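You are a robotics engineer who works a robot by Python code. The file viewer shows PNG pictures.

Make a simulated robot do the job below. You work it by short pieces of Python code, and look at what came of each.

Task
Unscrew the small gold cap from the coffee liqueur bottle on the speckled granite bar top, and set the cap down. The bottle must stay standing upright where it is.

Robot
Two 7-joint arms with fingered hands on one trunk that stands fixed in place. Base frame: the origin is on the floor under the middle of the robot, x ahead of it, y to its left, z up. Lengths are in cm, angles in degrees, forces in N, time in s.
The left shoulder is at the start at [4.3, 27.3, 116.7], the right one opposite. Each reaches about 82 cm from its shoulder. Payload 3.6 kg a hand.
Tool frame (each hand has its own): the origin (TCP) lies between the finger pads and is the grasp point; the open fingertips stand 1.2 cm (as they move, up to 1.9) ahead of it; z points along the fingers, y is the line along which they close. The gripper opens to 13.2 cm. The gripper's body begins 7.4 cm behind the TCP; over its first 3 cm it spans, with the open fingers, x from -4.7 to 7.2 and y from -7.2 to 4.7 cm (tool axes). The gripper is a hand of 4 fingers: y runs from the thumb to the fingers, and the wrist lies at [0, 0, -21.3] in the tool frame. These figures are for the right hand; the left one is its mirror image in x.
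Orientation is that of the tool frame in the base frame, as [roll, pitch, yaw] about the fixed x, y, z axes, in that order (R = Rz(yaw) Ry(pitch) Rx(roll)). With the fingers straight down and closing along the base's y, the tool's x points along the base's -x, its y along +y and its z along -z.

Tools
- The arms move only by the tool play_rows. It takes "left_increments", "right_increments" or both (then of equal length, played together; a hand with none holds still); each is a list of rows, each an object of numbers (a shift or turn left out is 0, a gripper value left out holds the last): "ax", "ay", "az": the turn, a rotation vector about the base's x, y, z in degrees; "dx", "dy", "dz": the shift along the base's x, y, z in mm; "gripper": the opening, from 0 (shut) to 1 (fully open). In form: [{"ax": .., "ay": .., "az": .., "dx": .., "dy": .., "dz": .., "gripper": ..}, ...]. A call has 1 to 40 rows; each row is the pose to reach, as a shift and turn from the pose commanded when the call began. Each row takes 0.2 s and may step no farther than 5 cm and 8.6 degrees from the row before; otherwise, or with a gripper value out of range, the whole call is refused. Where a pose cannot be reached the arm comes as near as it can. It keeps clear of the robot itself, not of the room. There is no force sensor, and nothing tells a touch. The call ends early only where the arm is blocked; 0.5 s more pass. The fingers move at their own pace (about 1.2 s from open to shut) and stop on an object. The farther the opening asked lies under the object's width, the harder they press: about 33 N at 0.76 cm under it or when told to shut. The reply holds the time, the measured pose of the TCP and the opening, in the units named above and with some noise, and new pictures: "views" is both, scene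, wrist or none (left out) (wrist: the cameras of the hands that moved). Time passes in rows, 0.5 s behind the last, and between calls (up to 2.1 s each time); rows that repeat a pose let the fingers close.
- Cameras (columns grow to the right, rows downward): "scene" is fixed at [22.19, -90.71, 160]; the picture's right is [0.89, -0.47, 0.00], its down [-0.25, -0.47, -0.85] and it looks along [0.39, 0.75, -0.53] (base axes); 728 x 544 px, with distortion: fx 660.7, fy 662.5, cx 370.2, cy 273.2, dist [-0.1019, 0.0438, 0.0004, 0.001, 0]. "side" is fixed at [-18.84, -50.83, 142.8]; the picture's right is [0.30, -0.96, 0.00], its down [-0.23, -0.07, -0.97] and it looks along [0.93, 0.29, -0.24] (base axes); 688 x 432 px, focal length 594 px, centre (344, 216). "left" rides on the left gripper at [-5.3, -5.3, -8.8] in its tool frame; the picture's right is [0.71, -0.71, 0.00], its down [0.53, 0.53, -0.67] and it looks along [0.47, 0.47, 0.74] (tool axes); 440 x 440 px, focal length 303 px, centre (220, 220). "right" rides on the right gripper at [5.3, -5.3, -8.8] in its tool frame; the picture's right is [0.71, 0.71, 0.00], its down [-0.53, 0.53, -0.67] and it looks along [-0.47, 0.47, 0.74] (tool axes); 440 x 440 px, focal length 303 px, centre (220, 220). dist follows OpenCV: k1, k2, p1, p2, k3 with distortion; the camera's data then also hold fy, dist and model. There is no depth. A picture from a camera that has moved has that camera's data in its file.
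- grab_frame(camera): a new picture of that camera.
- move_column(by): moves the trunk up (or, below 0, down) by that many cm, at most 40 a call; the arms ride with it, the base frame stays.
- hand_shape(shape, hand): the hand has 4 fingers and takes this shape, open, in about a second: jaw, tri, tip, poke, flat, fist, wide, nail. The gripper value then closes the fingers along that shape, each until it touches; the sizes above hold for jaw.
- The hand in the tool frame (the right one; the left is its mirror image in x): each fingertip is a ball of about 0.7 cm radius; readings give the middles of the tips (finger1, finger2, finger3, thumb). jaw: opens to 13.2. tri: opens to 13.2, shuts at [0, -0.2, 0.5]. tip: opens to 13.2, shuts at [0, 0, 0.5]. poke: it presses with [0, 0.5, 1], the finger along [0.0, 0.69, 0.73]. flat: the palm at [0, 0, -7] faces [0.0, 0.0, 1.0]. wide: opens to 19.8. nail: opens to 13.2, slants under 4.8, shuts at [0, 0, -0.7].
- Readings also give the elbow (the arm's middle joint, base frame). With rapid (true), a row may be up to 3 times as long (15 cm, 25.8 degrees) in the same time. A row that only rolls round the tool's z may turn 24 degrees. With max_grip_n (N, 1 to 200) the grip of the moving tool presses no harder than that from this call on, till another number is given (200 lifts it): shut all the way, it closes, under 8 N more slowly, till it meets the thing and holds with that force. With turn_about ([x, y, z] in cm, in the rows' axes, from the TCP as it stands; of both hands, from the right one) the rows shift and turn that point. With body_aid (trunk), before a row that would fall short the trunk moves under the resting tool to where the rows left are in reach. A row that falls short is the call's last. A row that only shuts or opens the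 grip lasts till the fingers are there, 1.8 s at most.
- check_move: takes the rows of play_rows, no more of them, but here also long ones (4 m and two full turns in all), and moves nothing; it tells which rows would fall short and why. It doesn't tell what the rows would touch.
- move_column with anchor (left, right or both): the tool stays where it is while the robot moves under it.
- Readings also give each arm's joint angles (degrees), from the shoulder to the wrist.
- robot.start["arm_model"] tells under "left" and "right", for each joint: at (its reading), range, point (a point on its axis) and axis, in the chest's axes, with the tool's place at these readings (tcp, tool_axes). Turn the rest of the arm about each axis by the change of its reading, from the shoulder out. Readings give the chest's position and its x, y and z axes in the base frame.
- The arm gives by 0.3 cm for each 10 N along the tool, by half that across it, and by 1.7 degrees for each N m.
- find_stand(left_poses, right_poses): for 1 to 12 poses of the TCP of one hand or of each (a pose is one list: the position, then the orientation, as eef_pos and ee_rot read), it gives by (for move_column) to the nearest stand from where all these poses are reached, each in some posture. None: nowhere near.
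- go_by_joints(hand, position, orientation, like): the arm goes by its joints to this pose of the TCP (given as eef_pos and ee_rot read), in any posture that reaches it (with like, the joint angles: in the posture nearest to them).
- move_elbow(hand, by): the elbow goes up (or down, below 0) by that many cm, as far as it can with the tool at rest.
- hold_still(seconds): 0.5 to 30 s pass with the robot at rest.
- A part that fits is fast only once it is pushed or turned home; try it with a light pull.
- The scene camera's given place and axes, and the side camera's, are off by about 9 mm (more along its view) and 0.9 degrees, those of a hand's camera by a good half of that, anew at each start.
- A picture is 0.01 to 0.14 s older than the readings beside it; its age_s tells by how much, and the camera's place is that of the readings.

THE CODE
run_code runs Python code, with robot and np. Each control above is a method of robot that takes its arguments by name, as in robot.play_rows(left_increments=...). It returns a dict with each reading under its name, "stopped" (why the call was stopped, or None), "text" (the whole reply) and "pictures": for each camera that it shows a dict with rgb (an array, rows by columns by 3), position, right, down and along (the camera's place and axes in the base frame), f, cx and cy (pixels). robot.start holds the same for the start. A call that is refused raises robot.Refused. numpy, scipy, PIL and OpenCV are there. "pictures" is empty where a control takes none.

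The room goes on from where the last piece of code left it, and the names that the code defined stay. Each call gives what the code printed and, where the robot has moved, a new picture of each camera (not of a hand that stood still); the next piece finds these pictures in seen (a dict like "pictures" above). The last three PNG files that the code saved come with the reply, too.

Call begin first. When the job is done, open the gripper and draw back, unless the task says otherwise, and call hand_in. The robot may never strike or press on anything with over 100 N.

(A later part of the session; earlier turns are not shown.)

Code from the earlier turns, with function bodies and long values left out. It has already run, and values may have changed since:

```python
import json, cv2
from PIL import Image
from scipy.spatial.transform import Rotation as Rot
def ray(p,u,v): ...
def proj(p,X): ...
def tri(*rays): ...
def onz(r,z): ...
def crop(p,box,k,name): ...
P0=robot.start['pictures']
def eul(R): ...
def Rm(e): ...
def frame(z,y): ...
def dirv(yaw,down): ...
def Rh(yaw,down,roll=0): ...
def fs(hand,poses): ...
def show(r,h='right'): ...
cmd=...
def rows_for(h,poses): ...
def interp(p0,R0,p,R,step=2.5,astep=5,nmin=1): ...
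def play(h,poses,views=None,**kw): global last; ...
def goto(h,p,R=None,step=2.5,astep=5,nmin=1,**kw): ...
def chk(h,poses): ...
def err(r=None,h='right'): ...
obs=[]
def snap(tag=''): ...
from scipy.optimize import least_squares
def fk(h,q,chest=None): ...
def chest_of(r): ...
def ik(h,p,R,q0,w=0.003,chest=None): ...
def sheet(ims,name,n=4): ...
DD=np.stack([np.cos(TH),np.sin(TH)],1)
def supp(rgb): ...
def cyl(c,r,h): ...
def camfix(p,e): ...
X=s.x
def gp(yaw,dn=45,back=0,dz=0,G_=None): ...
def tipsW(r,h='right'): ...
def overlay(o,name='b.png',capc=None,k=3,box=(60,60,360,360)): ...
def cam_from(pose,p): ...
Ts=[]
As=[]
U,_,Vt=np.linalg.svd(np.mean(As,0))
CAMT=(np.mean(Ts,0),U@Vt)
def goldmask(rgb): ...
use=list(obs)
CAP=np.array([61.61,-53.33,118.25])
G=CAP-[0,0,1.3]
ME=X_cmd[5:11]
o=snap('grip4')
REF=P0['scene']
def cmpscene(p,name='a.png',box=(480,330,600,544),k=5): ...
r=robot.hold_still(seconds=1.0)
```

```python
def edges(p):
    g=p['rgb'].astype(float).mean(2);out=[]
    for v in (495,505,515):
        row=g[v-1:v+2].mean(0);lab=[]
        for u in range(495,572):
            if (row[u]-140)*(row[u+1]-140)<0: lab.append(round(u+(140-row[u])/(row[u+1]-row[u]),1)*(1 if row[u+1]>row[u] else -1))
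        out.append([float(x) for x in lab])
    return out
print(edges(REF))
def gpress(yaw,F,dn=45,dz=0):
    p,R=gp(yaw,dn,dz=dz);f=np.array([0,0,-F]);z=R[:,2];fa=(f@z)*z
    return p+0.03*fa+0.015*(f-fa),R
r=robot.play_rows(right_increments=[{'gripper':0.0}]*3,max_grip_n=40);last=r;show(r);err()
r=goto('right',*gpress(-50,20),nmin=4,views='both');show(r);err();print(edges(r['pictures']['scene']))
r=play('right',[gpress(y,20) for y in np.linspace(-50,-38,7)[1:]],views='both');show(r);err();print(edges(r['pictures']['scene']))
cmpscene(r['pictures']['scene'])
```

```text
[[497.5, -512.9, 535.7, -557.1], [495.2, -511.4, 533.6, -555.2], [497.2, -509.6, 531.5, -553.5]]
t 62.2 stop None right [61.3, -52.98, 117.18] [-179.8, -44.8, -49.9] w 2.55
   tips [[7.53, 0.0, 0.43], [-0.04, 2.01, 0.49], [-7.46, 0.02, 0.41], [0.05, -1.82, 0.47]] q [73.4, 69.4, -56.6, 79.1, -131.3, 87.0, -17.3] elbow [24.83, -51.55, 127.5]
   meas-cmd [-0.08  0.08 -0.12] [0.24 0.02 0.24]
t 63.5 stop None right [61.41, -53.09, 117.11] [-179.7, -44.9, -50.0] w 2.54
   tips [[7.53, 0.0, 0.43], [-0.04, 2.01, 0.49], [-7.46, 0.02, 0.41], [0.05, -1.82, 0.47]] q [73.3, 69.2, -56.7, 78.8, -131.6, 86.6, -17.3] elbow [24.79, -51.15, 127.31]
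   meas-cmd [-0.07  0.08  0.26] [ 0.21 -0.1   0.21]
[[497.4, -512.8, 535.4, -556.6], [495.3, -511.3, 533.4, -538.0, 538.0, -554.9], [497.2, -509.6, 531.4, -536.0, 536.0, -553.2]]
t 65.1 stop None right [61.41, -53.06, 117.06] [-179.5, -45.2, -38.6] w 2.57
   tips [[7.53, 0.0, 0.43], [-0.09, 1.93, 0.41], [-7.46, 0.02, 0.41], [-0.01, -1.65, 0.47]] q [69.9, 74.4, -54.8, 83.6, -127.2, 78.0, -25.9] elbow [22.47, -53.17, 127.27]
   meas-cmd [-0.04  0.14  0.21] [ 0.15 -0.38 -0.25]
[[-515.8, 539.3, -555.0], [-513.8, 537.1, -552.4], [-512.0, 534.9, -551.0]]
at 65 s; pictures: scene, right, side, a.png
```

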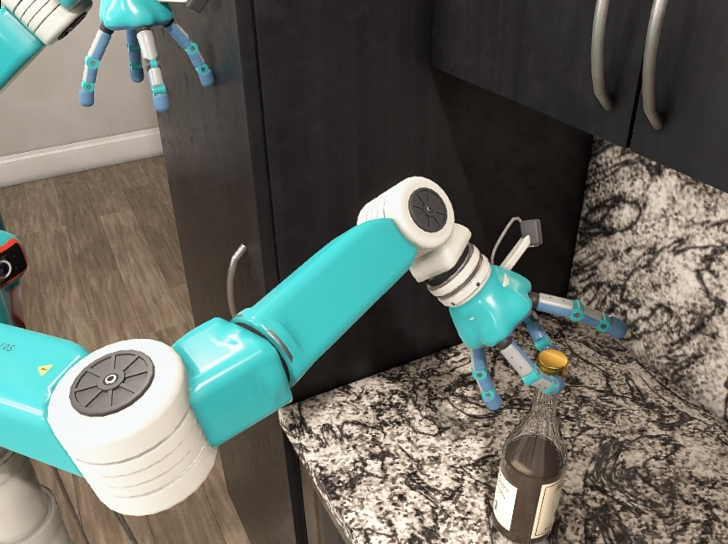

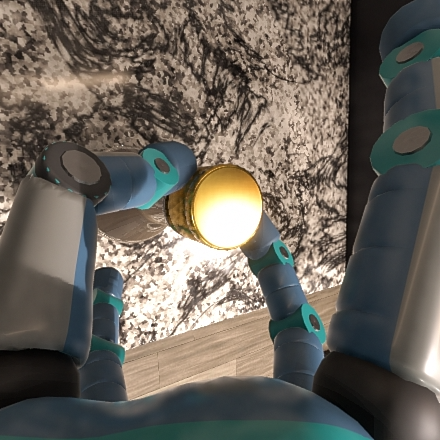

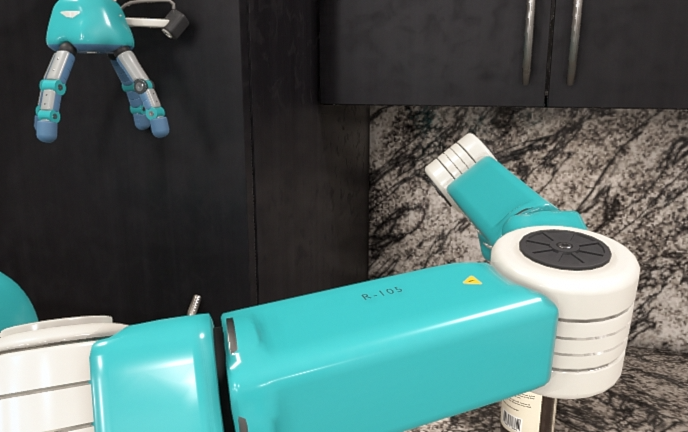

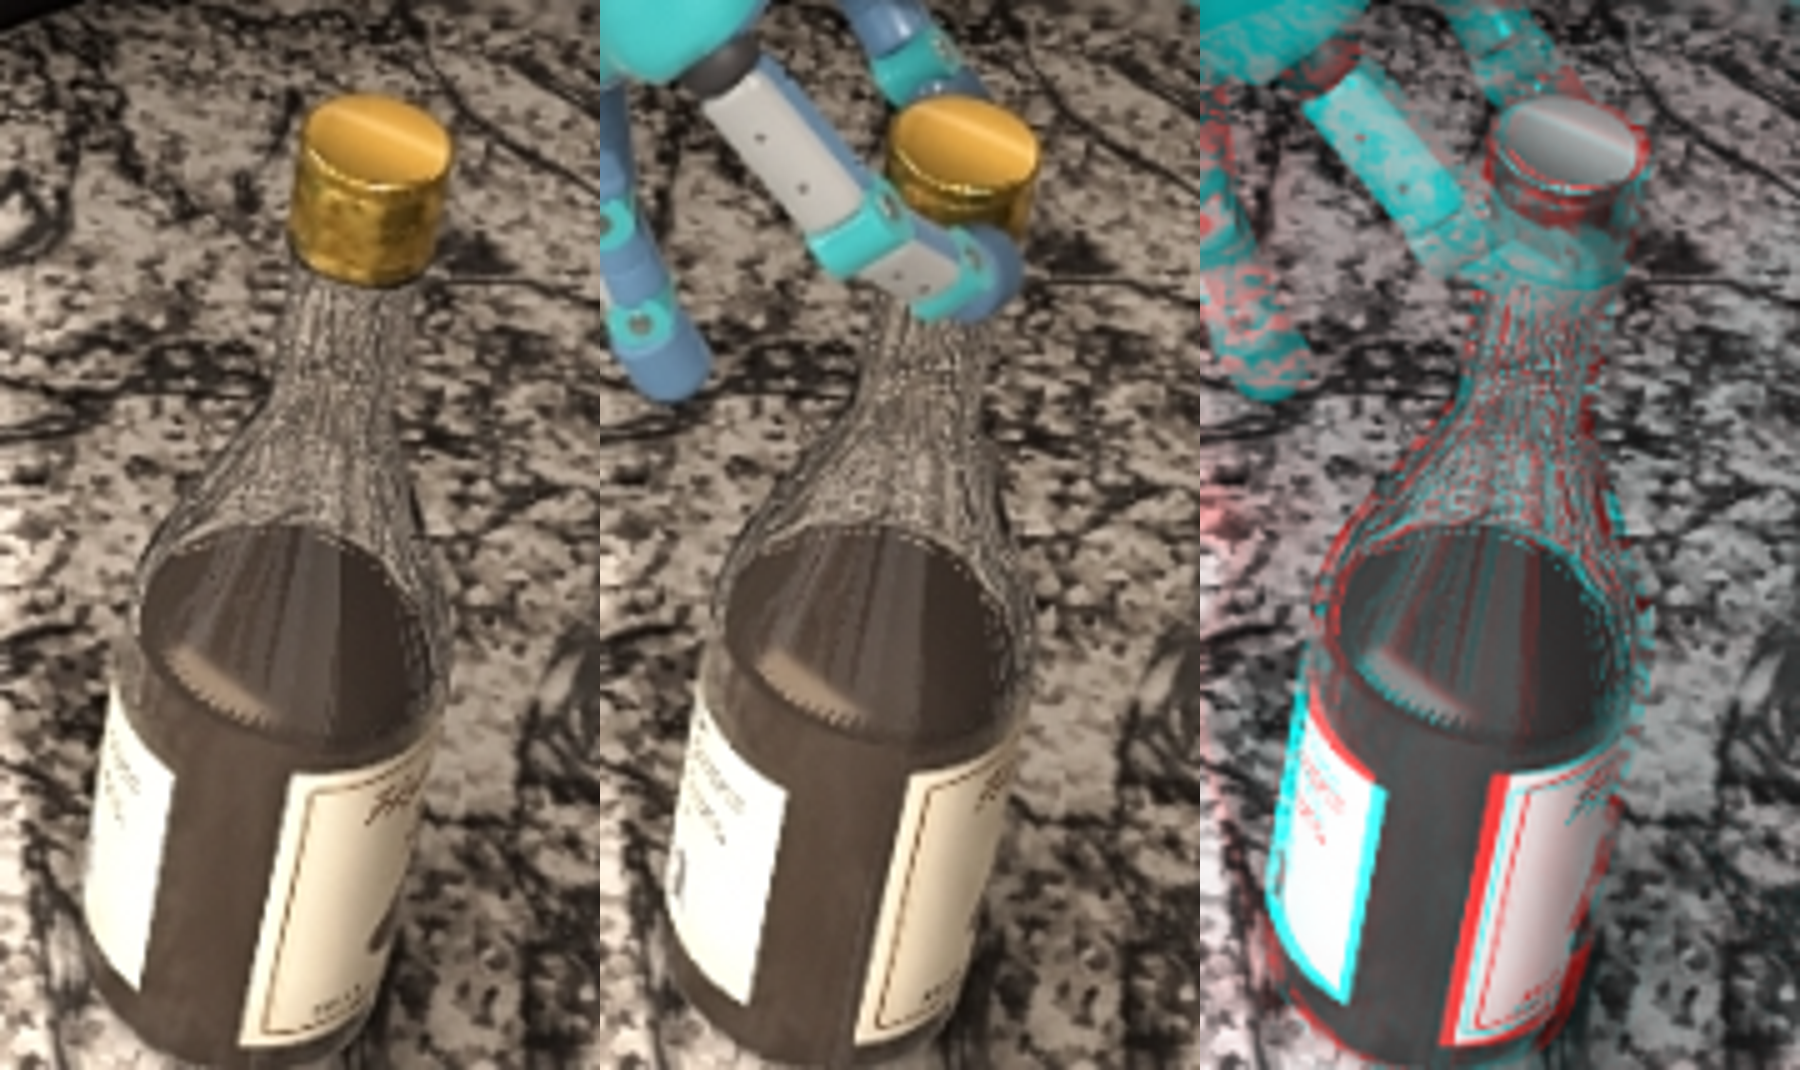

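```python
r=play('right',[gpress(y,20) for y in np.linspace(-38,-50,7)[1:]],views='both');show(r);err();print(edges(r['pictures']['scene']))
r=goto('right',*gpress(-50,4),nmin=3,views='both');show(r);err()
r=robot.play_rows(right_increments=[{'gripper':0.0}]*3,max_grip_n=3);last=r;show(r);err()
r=robot.play_rows(right_increments=[{'gripper':g} for g in (0.2,0.23,0.26,0.3,0.35,0.4,0.45)]);last=r;show(r);err()
o=snap('rel1');print(edges(o['pics']['scene']));cmpscene(o['pics']['scene'])
for dn in (60,63,66,69,72):
    print(dn,[fs('right',[(G-0.5*Rh(y,dn)[:,2],Rh(y,dn,135)) for y in ys]) for ys in ((-24,),(-39,-9),(-54,6))])
```

```text
t 66.7 stop None right [61.54, -53.22, 117.02] [-179.6, -45.1, -49.9] w 2.58
   tips [[7.53, 0.0, 0.43], [-0.04, 2.06, 0.37], [-7.46, 0.02, 0.41], [0.01, -1.66, 0.41]] q [73.1, 69.4, -56.6, 79.3, -131.8, 86.5, -17.0] elbow [24.9, -51.1, 127.34]
   meas-cmd [ 0.06 -0.05  0.17] [ 0.11 -0.28  0.38]
[[496.3, -512.3, 535.2, -556.1], [-510.7, 533.3, -537.8, 538.1, -554.1], [496.2, -509.3, 531.3, -552.9]]
t 67.9 stop None right [61.37, -52.99, 117.21] [180.0, -44.7, -50.2] w 2.48
   tips [[7.37, -0.03, 0.54], [0.07, 2.02, 0.48], [-7.18, -0.03, 0.45], [0.01, -1.79, 0.51]] q [73.5, 69.1, -56.7, 78.9, -131.5, 87.3, -17.1] elbow [24.99, -51.26, 127.34]
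   meas-cmd [-0.03  0.09 -0.  ] [ 0.23  0.19 -0.2 ]
t 69.0 stop None right [61.37, -52.98, 117.24] [-179.9, -44.8, -50.2] w 2.42
   tips [[8.32, 0.0, -0.01], [-0.01, 2.15, 0.68], [-8.31, -0.04, 0.06], [0.02, -2.01, 0.58]] q [73.5, 69.1, -56.7, 78.9, -131.5, 87.3, -17.1] elbow [24.99, -51.26, 127.34]
   meas-cmd [-0.03  0.1   0.03] [ 0.2   0.07 -0.13]
t 72.1 stop None right [61.37, -52.96, 117.22] [-179.9, -44.8, -50.2] w 5.69
   tips [[9.59, 0.04, -0.9], [0.04, 3.67, 0.57], [-9.36, -0.05, -0.85], [0.0, -3.58, 0.65]] q [73.5, 69.1, -56.7, 78.9, -131.5, 87.3, -17.0] elbow [24.99, -51.26, 127.34]
   meas-cmd [-0.03  0.12  0.01] [ 0.2   0.07 -0.13]
[[496.4, -512.4, 535.3, -556.9], [-510.7, 533.3, -537.8, 538.2, -554.7], [496.1, -509.0, 531.2, -552.7]]
60 [10.0, 10.0, 10.0]
63 [10.0, 10.0, 10.0]
66 [10.0, 10.0, 10.0]
69 [10.0, 10.0, 10.0]
72 [10.0, 10.0, None]
at 72 s; pictures: scene, right, side, a.png
```

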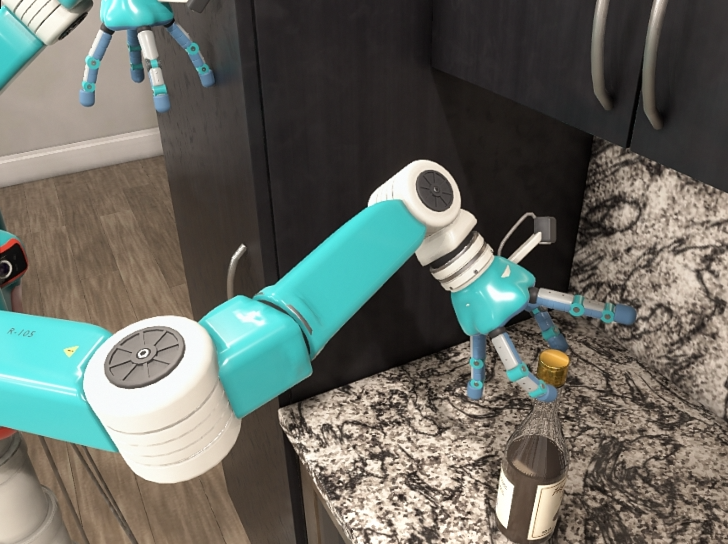

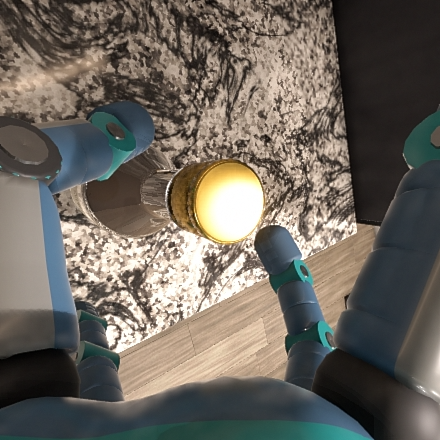

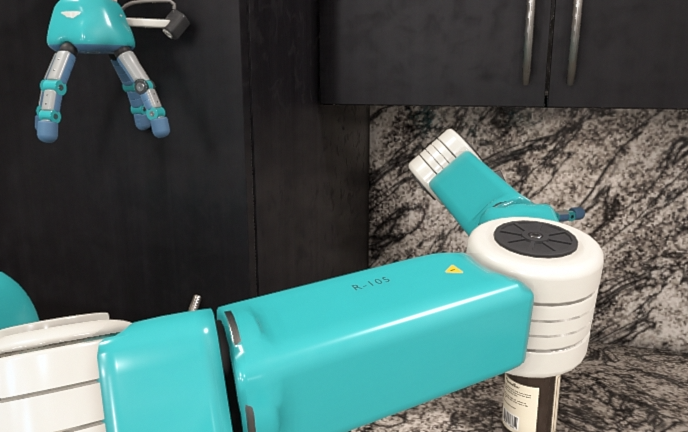

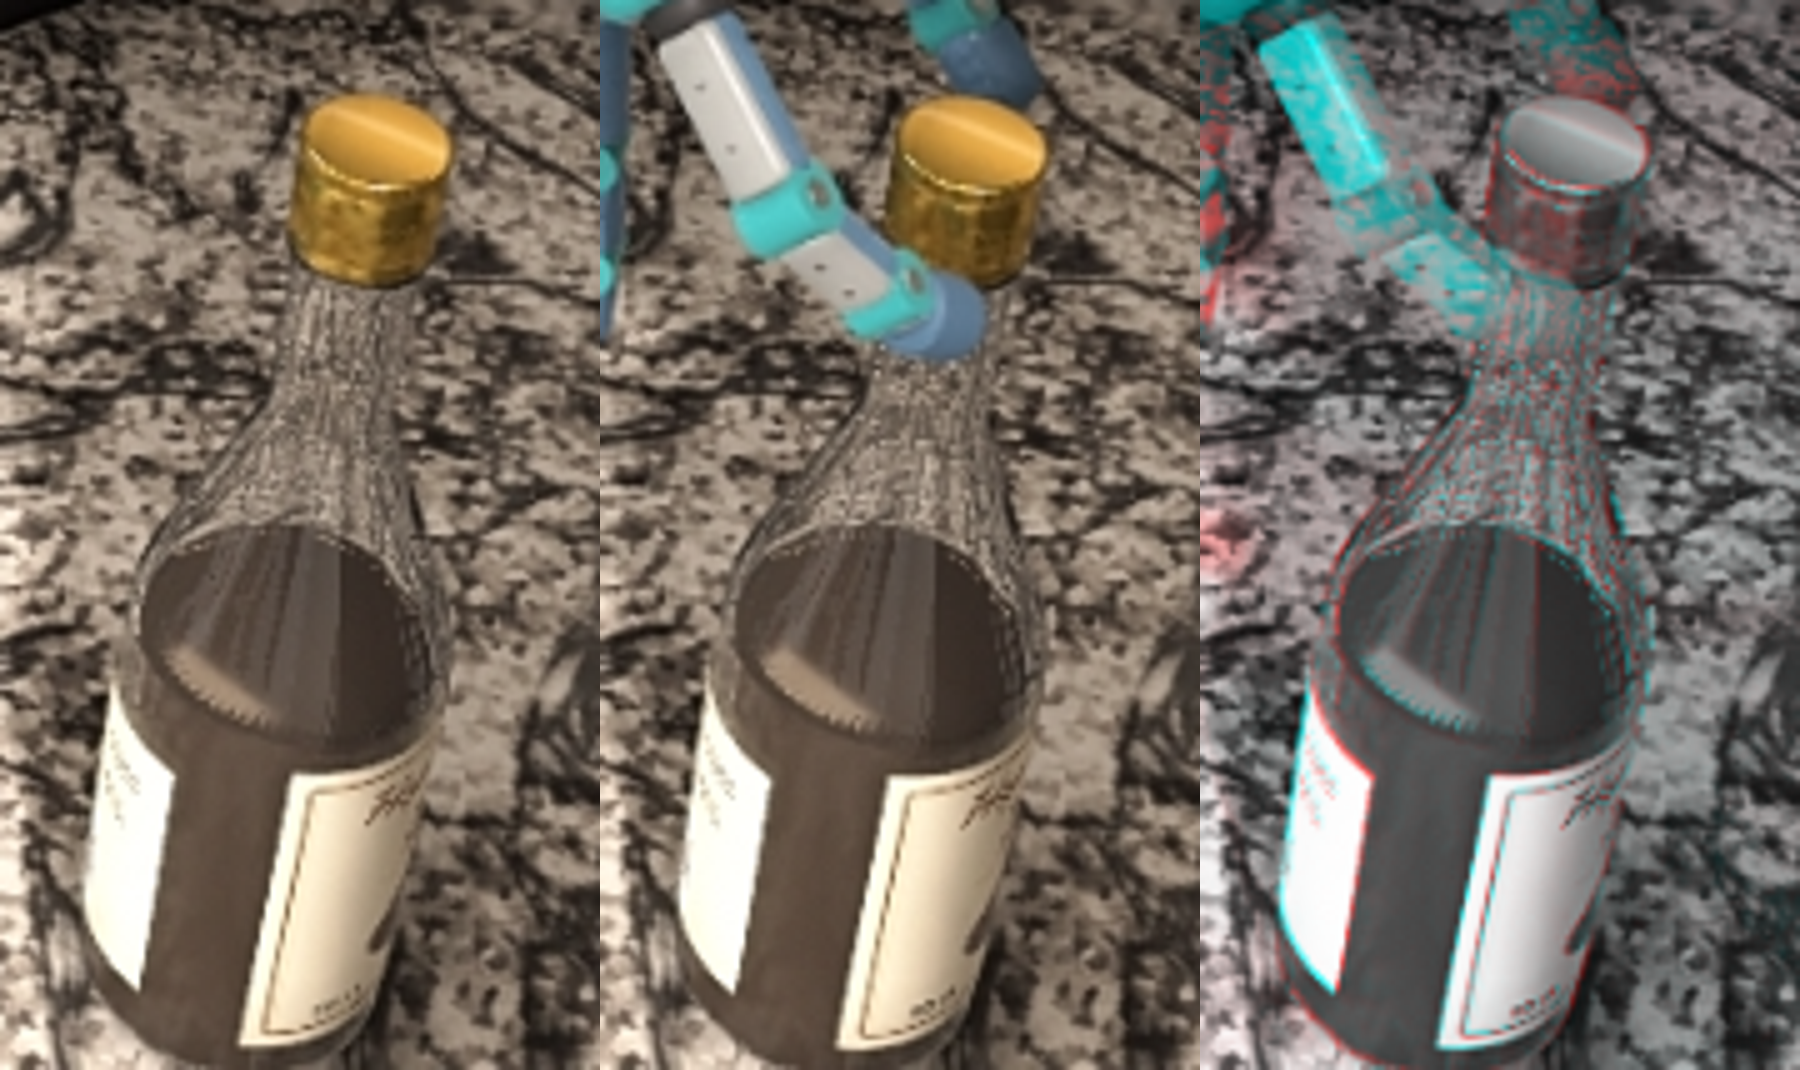

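```python
r=goto('right',*gp(-50,back=8),step=1.5);show(r)
r=goto('right',*gp(-24,back=8));show(r)
Rl=Rot.from_euler('y',-15,degrees=True).as_matrix()@cmd['left'][1]
print(chk('left',interp(*cmd['left'],cmd['left'][0]+[-2,4,-6],cmd['left'][1])))
print(chk('left',interp(*cmd['left'],cmd['left'][0]+[-3,6,-4],Rl)))
```

```text
t 74.1 stop None right [57.55, -48.85, 122.97] [-179.9, -44.8, -50.2] w 5.69
   tips [[9.59, 0.04, -0.9], [0.04, 3.67, 0.57], [-9.36, -0.05, -0.85], [0.0, -3.58, 0.65]] q [78.6, 71.9, -54.3, 89.7, -127.9, 99.1, -13.5] elbow [23.9, -51.54, 130.19]
t 75.8 stop None right [55.99, -50.92, 123.18] [179.8, -45.1, -23.7] w 5.69
   tips [[9.59, 0.04, -0.9], [0.04, 3.67, 0.57], [-9.36, -0.05, -0.85], [0.0, -3.58, 0.65]] q [68.9, 87.2, -48.2, 98.0, -114.6, 76.6, -36.7] elbow [16.86, -56.01, 130.62]
every row is in reach
left fingertips at the last pose, as now bent (base frame): [[40.0, -2.8, 131.5], [32.7, 4.5, 131.5], [25.4, -2.8, 131.5], [32.7, -10.1, 131.5]]
every row is in reach
left fingertips at the last pose, as now bent (base frame): [[38.9, -0.8, 135.5], [31.8, 6.5, 133.6], [24.8, -0.8, 131.7], [31.8, -8.1, 133.6]]
at 76 s; pictures: scene, right, side
```

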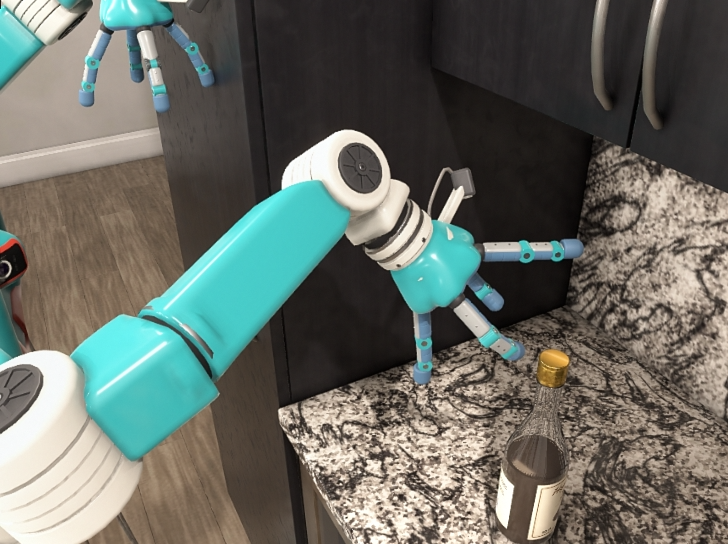

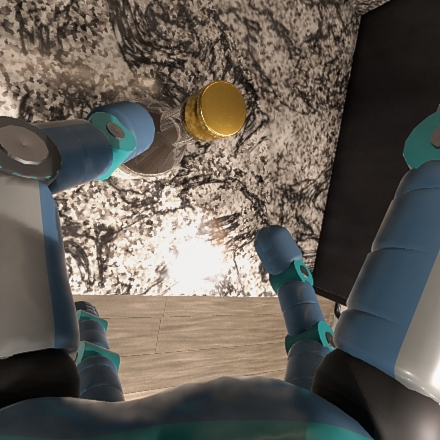

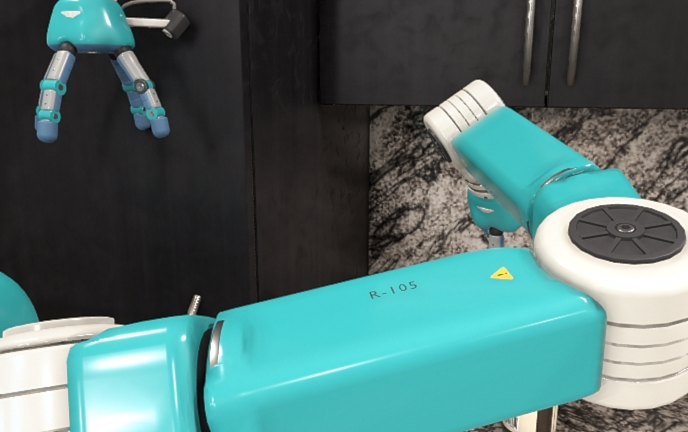

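```python
r=goto('left',cmd['left'][0]+[-2,4,-6]);show(r,'left')
r=robot.move_column(by=10,anchor='right');last=r;show(r);err();show(r,'left');CH=chest_of(r);print(CH)
cmd['left']=[np.array(r['left_eef_pos']),Rm(r['left_ee_rot'])]
r=robot.hand_shape(shape='jaw',hand='right');show(r)
for ro in (135,225):
    R=Rh(-24,68,ro);print(ro,(R@CAMT[0]).round(1))
def gq(yaw,dn=68,ro=225,back=0,dz=0,F=0):
    R=Rh(yaw,dn,ro);z=R[:,2];f=np.array([0,0,-F]);fa=(f@z)*z
    return G-(0.5+back)*z+[0,0,dz]+0.03*fa+0.015*(f-fa),R
for ro in (135,225):
    print(chk('right',[gq(-35,ro=ro,back=5),gq(-35,ro=ro),gq(-20,ro=ro),gq(0,ro=ro)]))
    q,e=ik('right',*gq(-35,ro=ro),np.array(r['right_joint angles']));print(q.round(0),e,fk('right',q)[2].round(0))
```

```text
t 76.9 stop None left [32.96, -2.67, 131.74] [-179.9, 0.1, -179.8] w 13.2
   tips [[-7.29, -0.05, 0.52], [0.08, 7.29, 0.45], [7.24, 0.0, 0.54], [-0.01, -7.31, 0.44]] q [125.5, 28.3, -68.2, 80.9, -54.5, 102.2, -3.3] elbow [28.68, 24.92, 145.38]
t 79.0 stop None right [56.1, -50.93, 122.98] [179.7, -45.1, -23.9] w 5.69
   tips [[9.59, 0.04, -0.9], [0.04, 3.67, 0.57], [-9.36, -0.05, -0.85], [0.0, -3.58, 0.65]] q [59.3, 86.7, -53.8, 102.5, -122.9, 66.0, -27.2] elbow [15.86, -56.84, 137.53]
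   meas-cmd [-0.02 -0.04  0.02] [-0.23 -0.01 -0.11]
t 79.0 stop None left [32.75, -2.64, 141.95] [180.0, 0.1, -179.9] w 13.2
   tips [[-7.29, -0.05, 0.52], [0.08, 7.29, 0.45], [7.24, 0.0, 0.54], [-0.01, -7.31, 0.44]] q [120.8, 25.5, -60.5, 79.8, -59.8, 107.5, -0.5] elbow [29.89, 24.17, 153.25]
(array([1.4000e-01, 5.0000e-02, 1.3312e+02]), array([[ 1.0e+00,  0.0e+00,  1.9e-03],
       [ 0.0e+00,  1.0e+00, -1.0e-04],
       [-1.9e-03,  1.0e-04,  1.0e+00]]))
t 79.9 stop None right [56.1, -50.83, 123.1] [179.7, -45.1, -23.9] w 12.66
   tips [[7.42, -0.02, 0.5], [0.02, 7.17, 0.61], [-7.06, 0.02, 0.7], [-0.09, -7.25, 0.58]] q [59.3, 86.7, -53.8, 102.5, -122.9, 66.0, -27.3] elbow [15.86, -56.84, 137.53]
135 [0.1 8.2 8.1]
225 [ 3.4 -1.5 10.9]
every row is in reach
right fingertips at the last pose, as now bent (base frame): [[66.4, -48.2, 118.9], [66.3, -58.4, 118.9], [57.0, -58.3, 114.9], [56.9, -48.2, 115.0]]
[  70.   65.  -58.   59. -108.   79.  -91.] 0.006762366396557873 [[  2. -21. 133.]
 [  4. -28. 135.]
 [ 10. -35. 135.]
 [ 26. -50. 135.]
 [ 36. -52. 135.]
 [ 55. -49. 137.]
 [ 57. -50. 132.]]
every row is in reach
right fingertips at the last pose, as now bent (base frame): [[66.4, -58.5, 118.9], [56.9, -58.4, 115.1], [57.0, -48.3, 114.9], [66.3, -48.2, 118.8]]
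[  68.   63.  -52.   59. -112.   81.   -2.] 0.0032143874698363955 [[  2. -21. 133.]
 [  4. -28. 134.]
 [ 10. -35. 134.]
 [ 26. -50. 134.]
 [ 36. -51. 135.]
 [ 55. -49. 137.]
 [ 57. -50. 132.]]
at 80 s; pictures: scene, right, left, side
```

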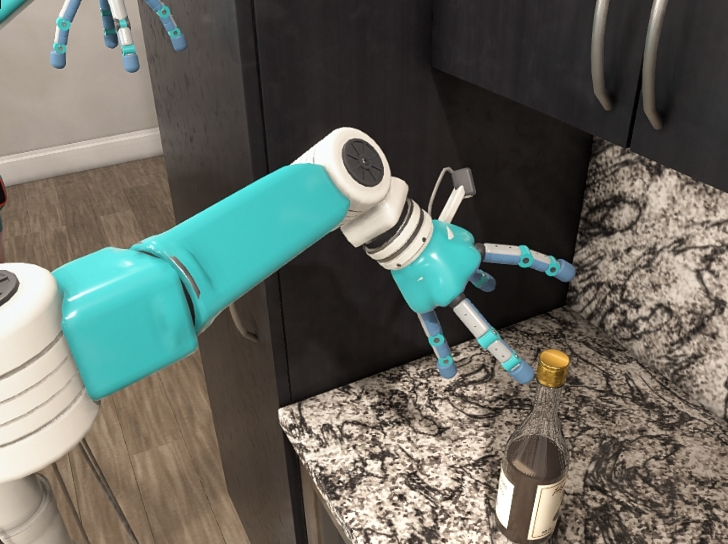

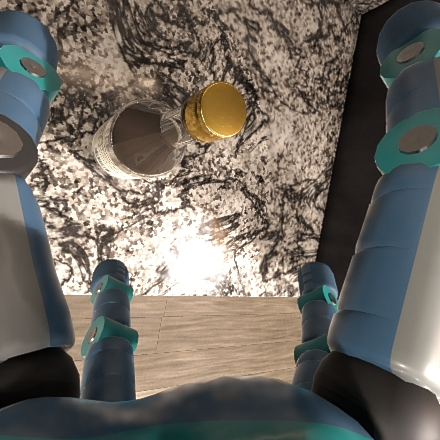

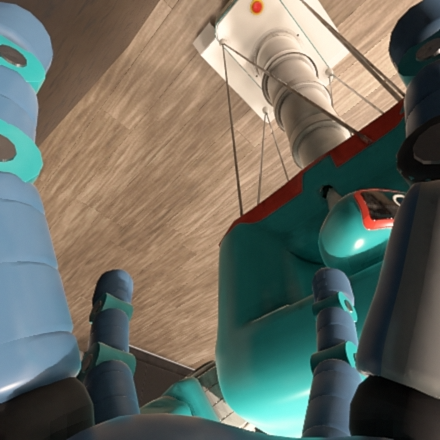

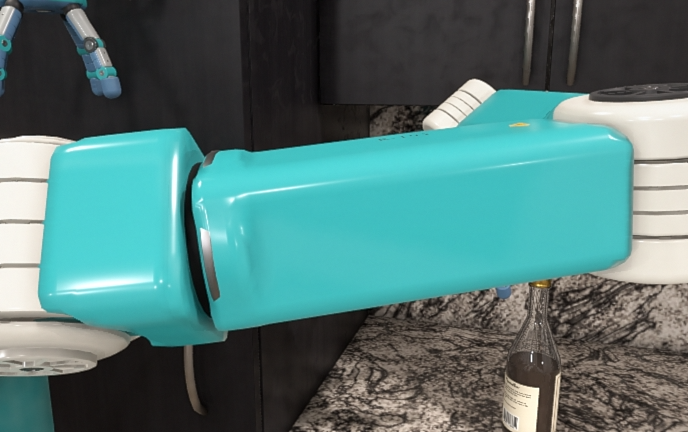

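```python
def capfit(o,free_z=False,c0=None):
    p=camfix(cam_from(o['cmd'],o['pics']['right']),ME);s_=supp(p['rgb']);c0=CAP if c0 is None else c0
    f=lambda x:((proj(p,cyl(np.r_[x[:2],x[2] if free_z else c0[2]],1.455,2.63))@DD.T).max(0)-s_)
    s=least_squares(f,c0.copy(),loss='soft_l1');return s.x.round(2),np.median(np.abs(s.fun)).round(2)
print('before',capfit([o for o in obs if o['tag']=='around'][0]),'after',capfit([o for o in obs if o['tag']=='rel1'][0]))
print(capfit(snap('j0')))
r=goto('right',*gq(-24,ro=135,back=5),step=1.5);show(r);err();print(capfit(snap('j1')))
r=goto('right',*gq(-40,ro=135,back=5),step=1.5);show(r);err();print(capfit(snap('j2')))
```

```text
before (array([ 61.66, -53.3 , 118.25]), np.float64(2.34)) after (array([ 61.48, -53.39, 118.25]), np.float64(2.07))
(array([ 61.42, -53.26, 118.25]), np.float64(0.43))
t 83.0 stop None right [59.81, -52.51, 122.11] [164.0, -15.4, 23.2] w 13.16
   tips [[7.21, -0.01, 0.5], [-0.05, 7.22, 0.43], [-7.34, -0.02, 0.55], [0.02, -7.33, 0.55]] q [73.5, 71.3, -59.1, 66.4, -101.4, 80.7, -99.8] elbow [24.07, -52.14, 137.78]
   meas-cmd [ 0.08 -0.02  0.06] [-0.03 -0.06  0.02]
(array([ 61.44, -53.36, 118.25]), np.float64(0.75))
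t 84.6 stop None right [60.06, -52.08, 122.2] [163.9, -15.5, 6.8] w 13.16
   tips [[7.21, -0.01, 0.5], [-0.05, 7.22, 0.43], [-7.34, -0.02, 0.55], [0.02, -7.33, 0.55]] q [76.0, 67.9, -61.3, 64.7, -106.4, 85.0, -82.1] elbow [25.37, -50.63, 137.74]
   meas-cmd [ 0.03 -0.07  0.15] [-0.13 -0.16 -0.41]
(array([ 61.49, -53.37, 118.25]), np.float64(0.72))
at 85 s; pictures: scene, right, side
```

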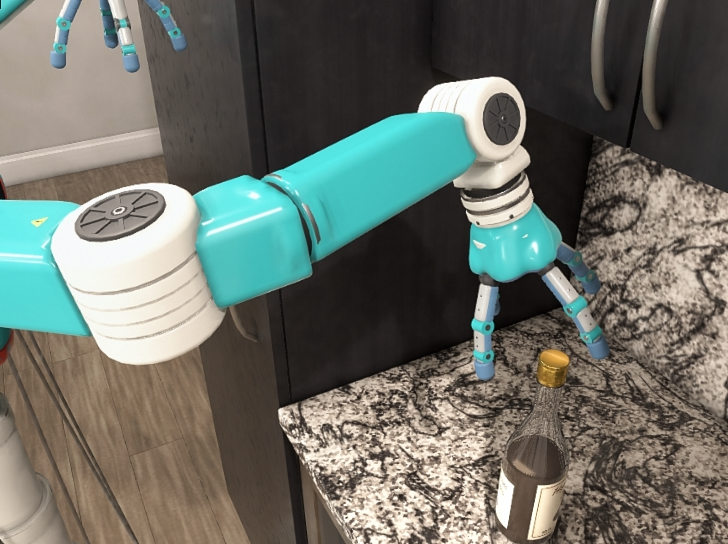

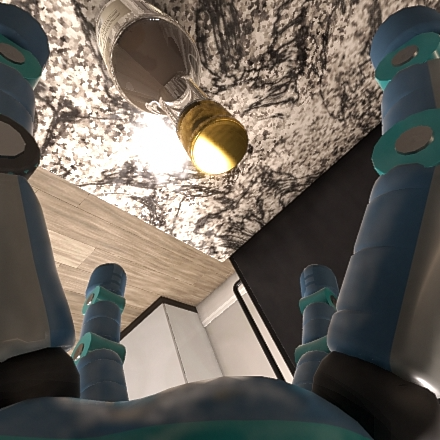

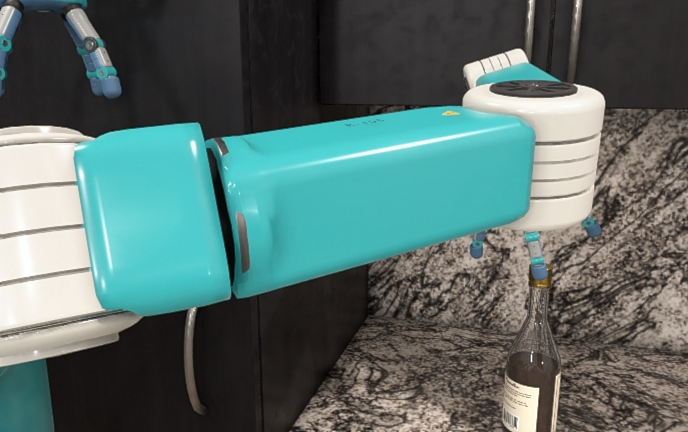

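```python
CAP=np.array([61.46,-53.36,118.25]);G=CAP-[0,0,1.15]
r=robot.play_rows(right_increments=[{'gripper':0.45}])
r=goto('right',*gq(-40,ro=135),step=1.0);show(r);err()
o=snap('j3');print(capfit(o))
r=robot.play_rows(right_increments=[{'gripper':0.3}]);show(r)
r=robot.play_rows(right_increments=[{'gripper':0.0}]*3,max_grip_n=4);last=r;show(r);err()
o=snap('j4');show(o['r']);print(tipsW(o['r']).round(2));print(edges(o['pics']['scene']));cmpscene(o['pics']['scene'])
```

```text
t 88.2 stop None right [61.37, -53.14, 117.63] [164.0, -15.4, 6.9] w 5.95
   tips [[3.58, -0.01, 0.52], [0.02, 3.58, 0.49], [-3.62, -0.02, 0.42], [-0.02, -3.71, 0.5]] q [72.6, 64.8, -62.3, 59.2, -107.4, 79.3, -84.5] elbow [26.03, -50.0, 135.73]
   meas-cmd [0.05 0.1  0.07] [-0.05 -0.05 -0.28]
(array([ 61.48, -53.46, 118.25]), np.float64(1.11))
t 89.6 stop None right [61.36, -53.12, 117.66] [164.0, -15.5, 6.9] w 4.08
   tips [[2.52, -0.03, 0.5], [0.01, 2.59, 0.48], [-2.61, 0.04, 0.53], [0.01, -2.62, 0.51]] q [72.6, 64.9, -62.3, 59.3, -107.4, 79.3, -84.5] elbow [25.96, -49.95, 135.69]
t 91.0 stop None right [61.36, -53.11, 117.64] [164.0, -15.4, 6.9] w 3.01
   tips [[2.07, 0.0, 0.56], [-0.08, 2.08, 0.59], [-2.04, 0.04, 0.51], [-0.03, -2.26, 0.53]] q [72.6, 64.8, -62.3, 59.2, -107.3, 79.4, -84.5] elbow [26.28, -49.87, 135.5]
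   meas-cmd [0.04 0.13 0.08] [-0.05 -0.05 -0.28]
t 91.3 stop None right [61.36, -53.11, 117.64] [164.0, -15.4, 6.9] w 3.01
   tips [[2.07, 0.0, 0.56], [-0.08, 2.08, 0.59], [-2.04, 0.04, 0.51], [-0.03, -2.26, 0.53]] q [72.6, 64.8, -62.3, 59.2, -107.3, 79.4, -84.5] elbow [26.28, -49.87, 135.5]
[[ 63.5  -53.01 117.67]
 [ 61.54 -55.27 117.62]
 [ 59.56 -53.51 116.64]
 [ 61.39 -51.07 116.54]]
[[496.3, -512.4, 535.3, -553.0, 553.0, -557.2], [-510.8, 533.3, -537.8, 538.2, -554.5], [496.1, -509.0, 531.2, -551.8]]
at 91 s; pictures: scene, right, side, a.png
```

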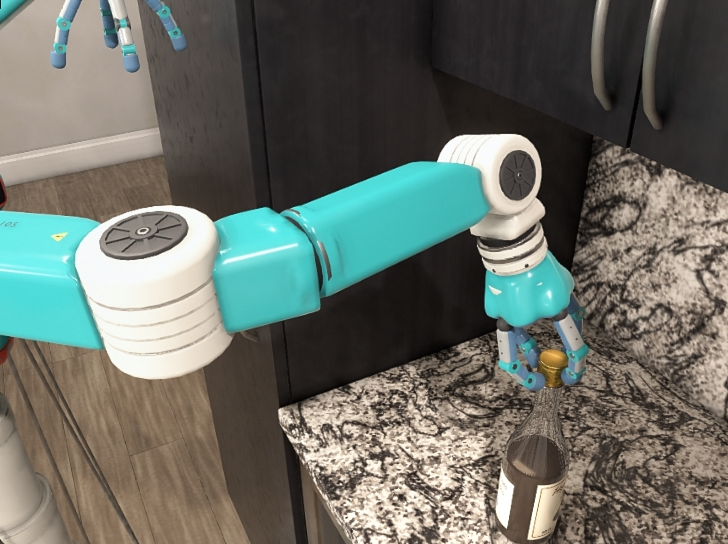

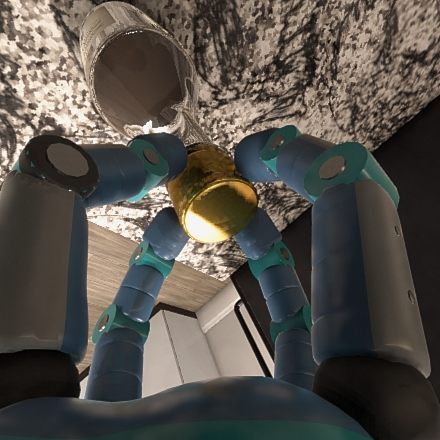

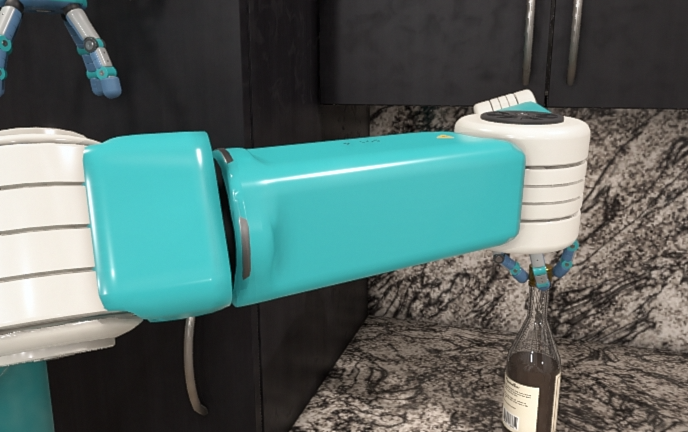

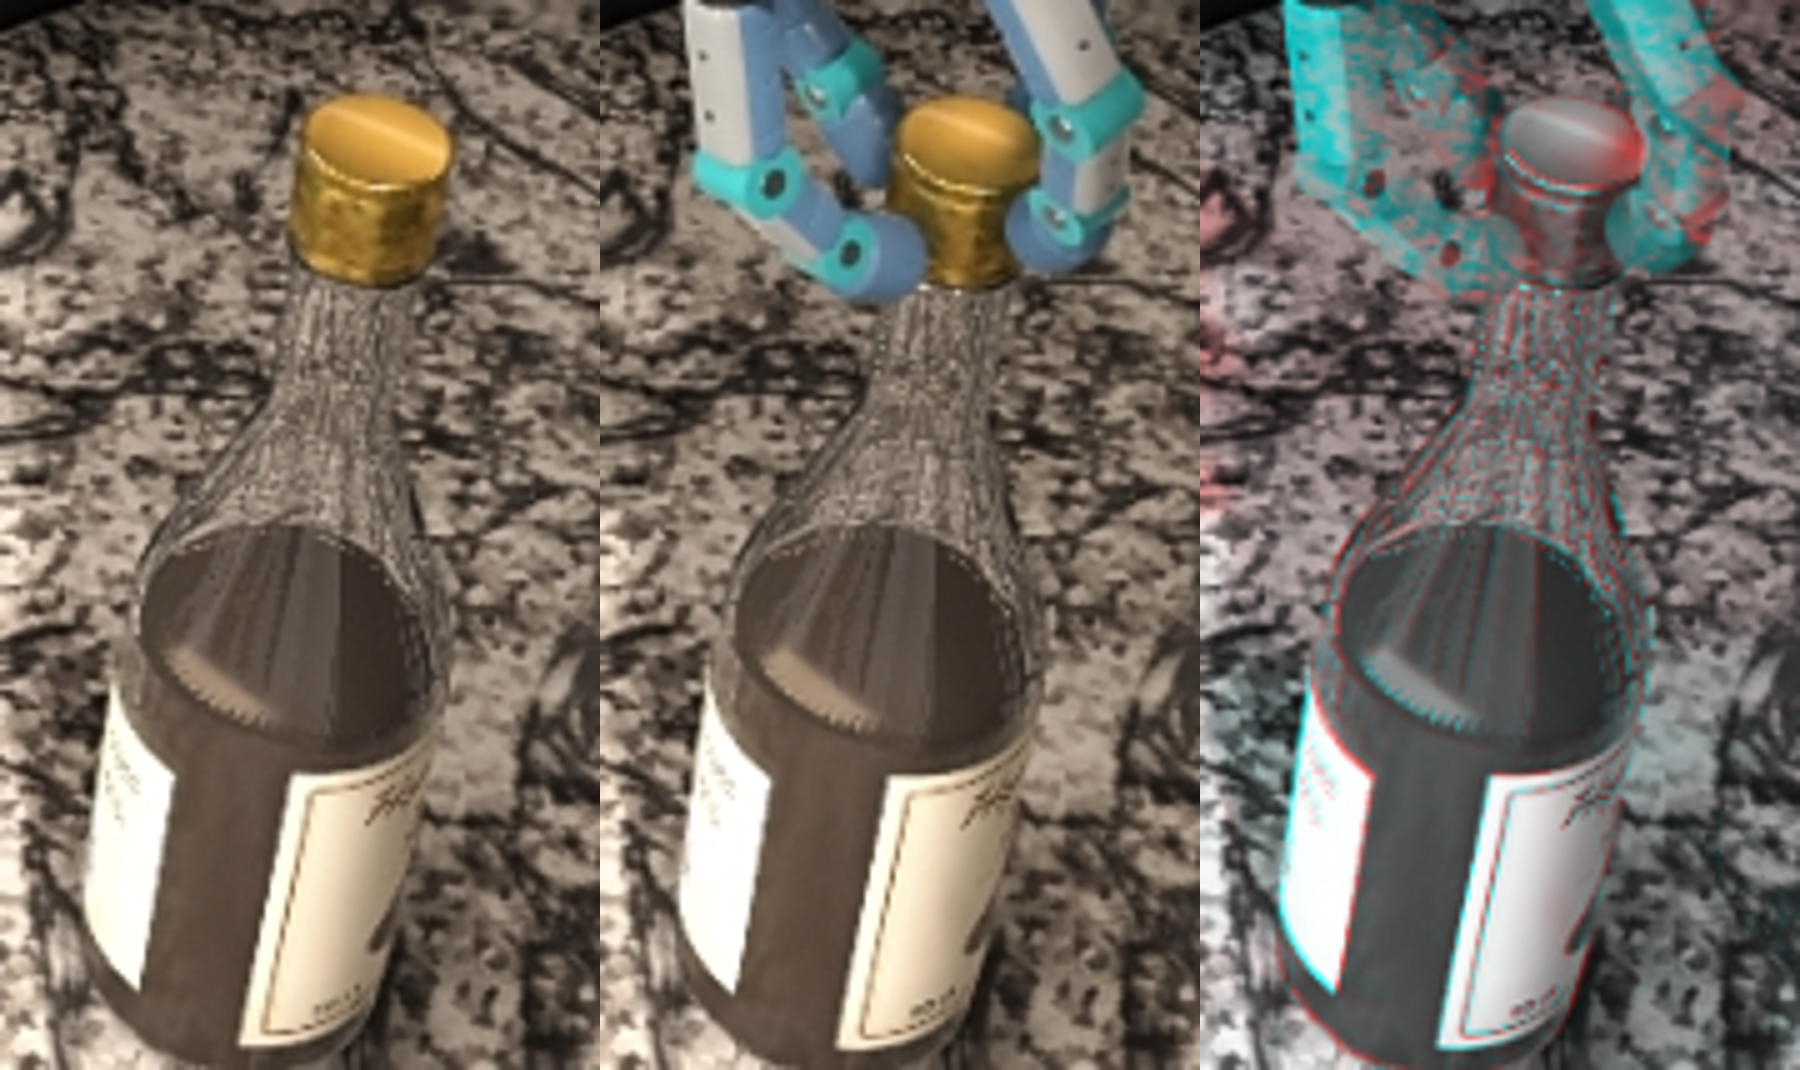

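```python
def rep(r):
    show(r);dp,da=err(r);R=cmd['right'][1];z=R[:,2];da_=dp@z
    print('   force est',((da_*z)/0.03+(dp-da_*z)/0.015).round(0))
    if 'scene' in r['pictures']: print('   ',edges(r['pictures']['scene']))
r=robot.play_rows(right_increments=[{'gripper':0.0}]*4,max_grip_n=40,views='both');last=r;rep(r)
r=goto('right',*gq(-40,ro=135,F=18),nmin=3,views='both');rep(r)
r=goto('right',*gq(-40,ro=135,F=38),nmin=3,views='both');rep(r)
r=play('right',[gq(y,ro=135,F=38) for y in np.linspace(-40,-30,6)[1:]],views='both');rep(r)
cmpscene(r['pictures']['scene'])
```

```text
t 93.0 stop None right [61.34, -53.3, 117.43] [164.4, -15.0, 6.9] w 3.1
   tips [[1.9, -0.01, 0.43], [-0.01, 1.83, 0.56], [-1.93, -0.05, 0.38], [-0.04, -2.0, 0.44]] q [72.7, 64.7, -62.2, 58.7, -107.0, 79.7, -85.0] elbow [26.32, -50.06, 135.54]
   meas-cmd [ 0.02 -0.06 -0.13] [ 0.29  0.4  -0.17]
   force est [ 0. -3. -4.]
    [[497.4, -513.0, 535.8, -553.7, 554.2, -557.1], [-511.5, 533.8, -555.2], [496.8, -509.7, 531.7, -554.0]]
t 93.8 stop None right [61.39, -53.33, 117.59] [164.2, -15.4, 7.0] w 3.11
   tips [[1.9, -0.01, 0.43], [-0.04, 1.9, 0.41], [-1.92, 0.0, 0.32], [-0.06, -1.92, 0.24]] q [72.6, 64.5, -62.3, 58.4, -107.3, 79.2, -85.0] elbow [26.25, -49.85, 135.77]
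   meas-cmd [ 0.   -0.03  0.53] [ 0.14 -0.02 -0.13]
   force est [ 5. -6. 20.]
    [[503.4, -518.1, 540.9, 559.7, -561.2], [-517.0, 539.3, -559.8], [497.9, -501.3, 502.4, -515.8, 537.7, -558.5]]
t 94.9 stop None right [61.39, -53.25, 117.43] [164.1, -15.7, 7.1] w 3.11
   tips [[1.9, -0.01, 0.43], [-0.04, 1.9, 0.41], [-1.92, 0.0, 0.32], [-0.06, -1.92, 0.24]] q [72.5, 64.4, -62.3, 58.3, -107.4, 78.8, -84.9] elbow [26.66, -49.82, 135.41]
   meas-cmd [-0.08  0.12  0.93] [ 0.08 -0.33 -0.05]
   force est [ 3.  0. 34.]
    [[503.3, -518.1, 540.8, -558.0, 559.6, -561.2], [-517.1, 539.3, -559.6], [498.0, -501.4, 502.3, -515.8, 537.6, -558.2]]
t 96.2 stop None right [61.39, -53.43, 117.48] [164.2, -15.8, 17.0] w 3.1
   tips [[1.9, -0.01, 0.43], [-0.04, 1.9, 0.41], [-1.92, 0.0, 0.32], [-0.06, -1.92, 0.24]] q [71.0, 66.4, -60.9, 59.8, -104.4, 76.0, -95.4] elbow [25.39, -50.52, 135.52]
   meas-cmd [-0.08 -0.06  0.98] [ 0.26 -0.38 -0.13]
   force est [  5. -10.  37.]
    [[502.6, -522.5, 545.7, -560.7], [-504.0, 504.0, -521.3, 544.2, -558.9], [497.8, -501.1, 503.1, -519.9, 542.5, -546.6, 547.3, -557.5]]
at 96 s; pictures: scene, right, side, a.png
```

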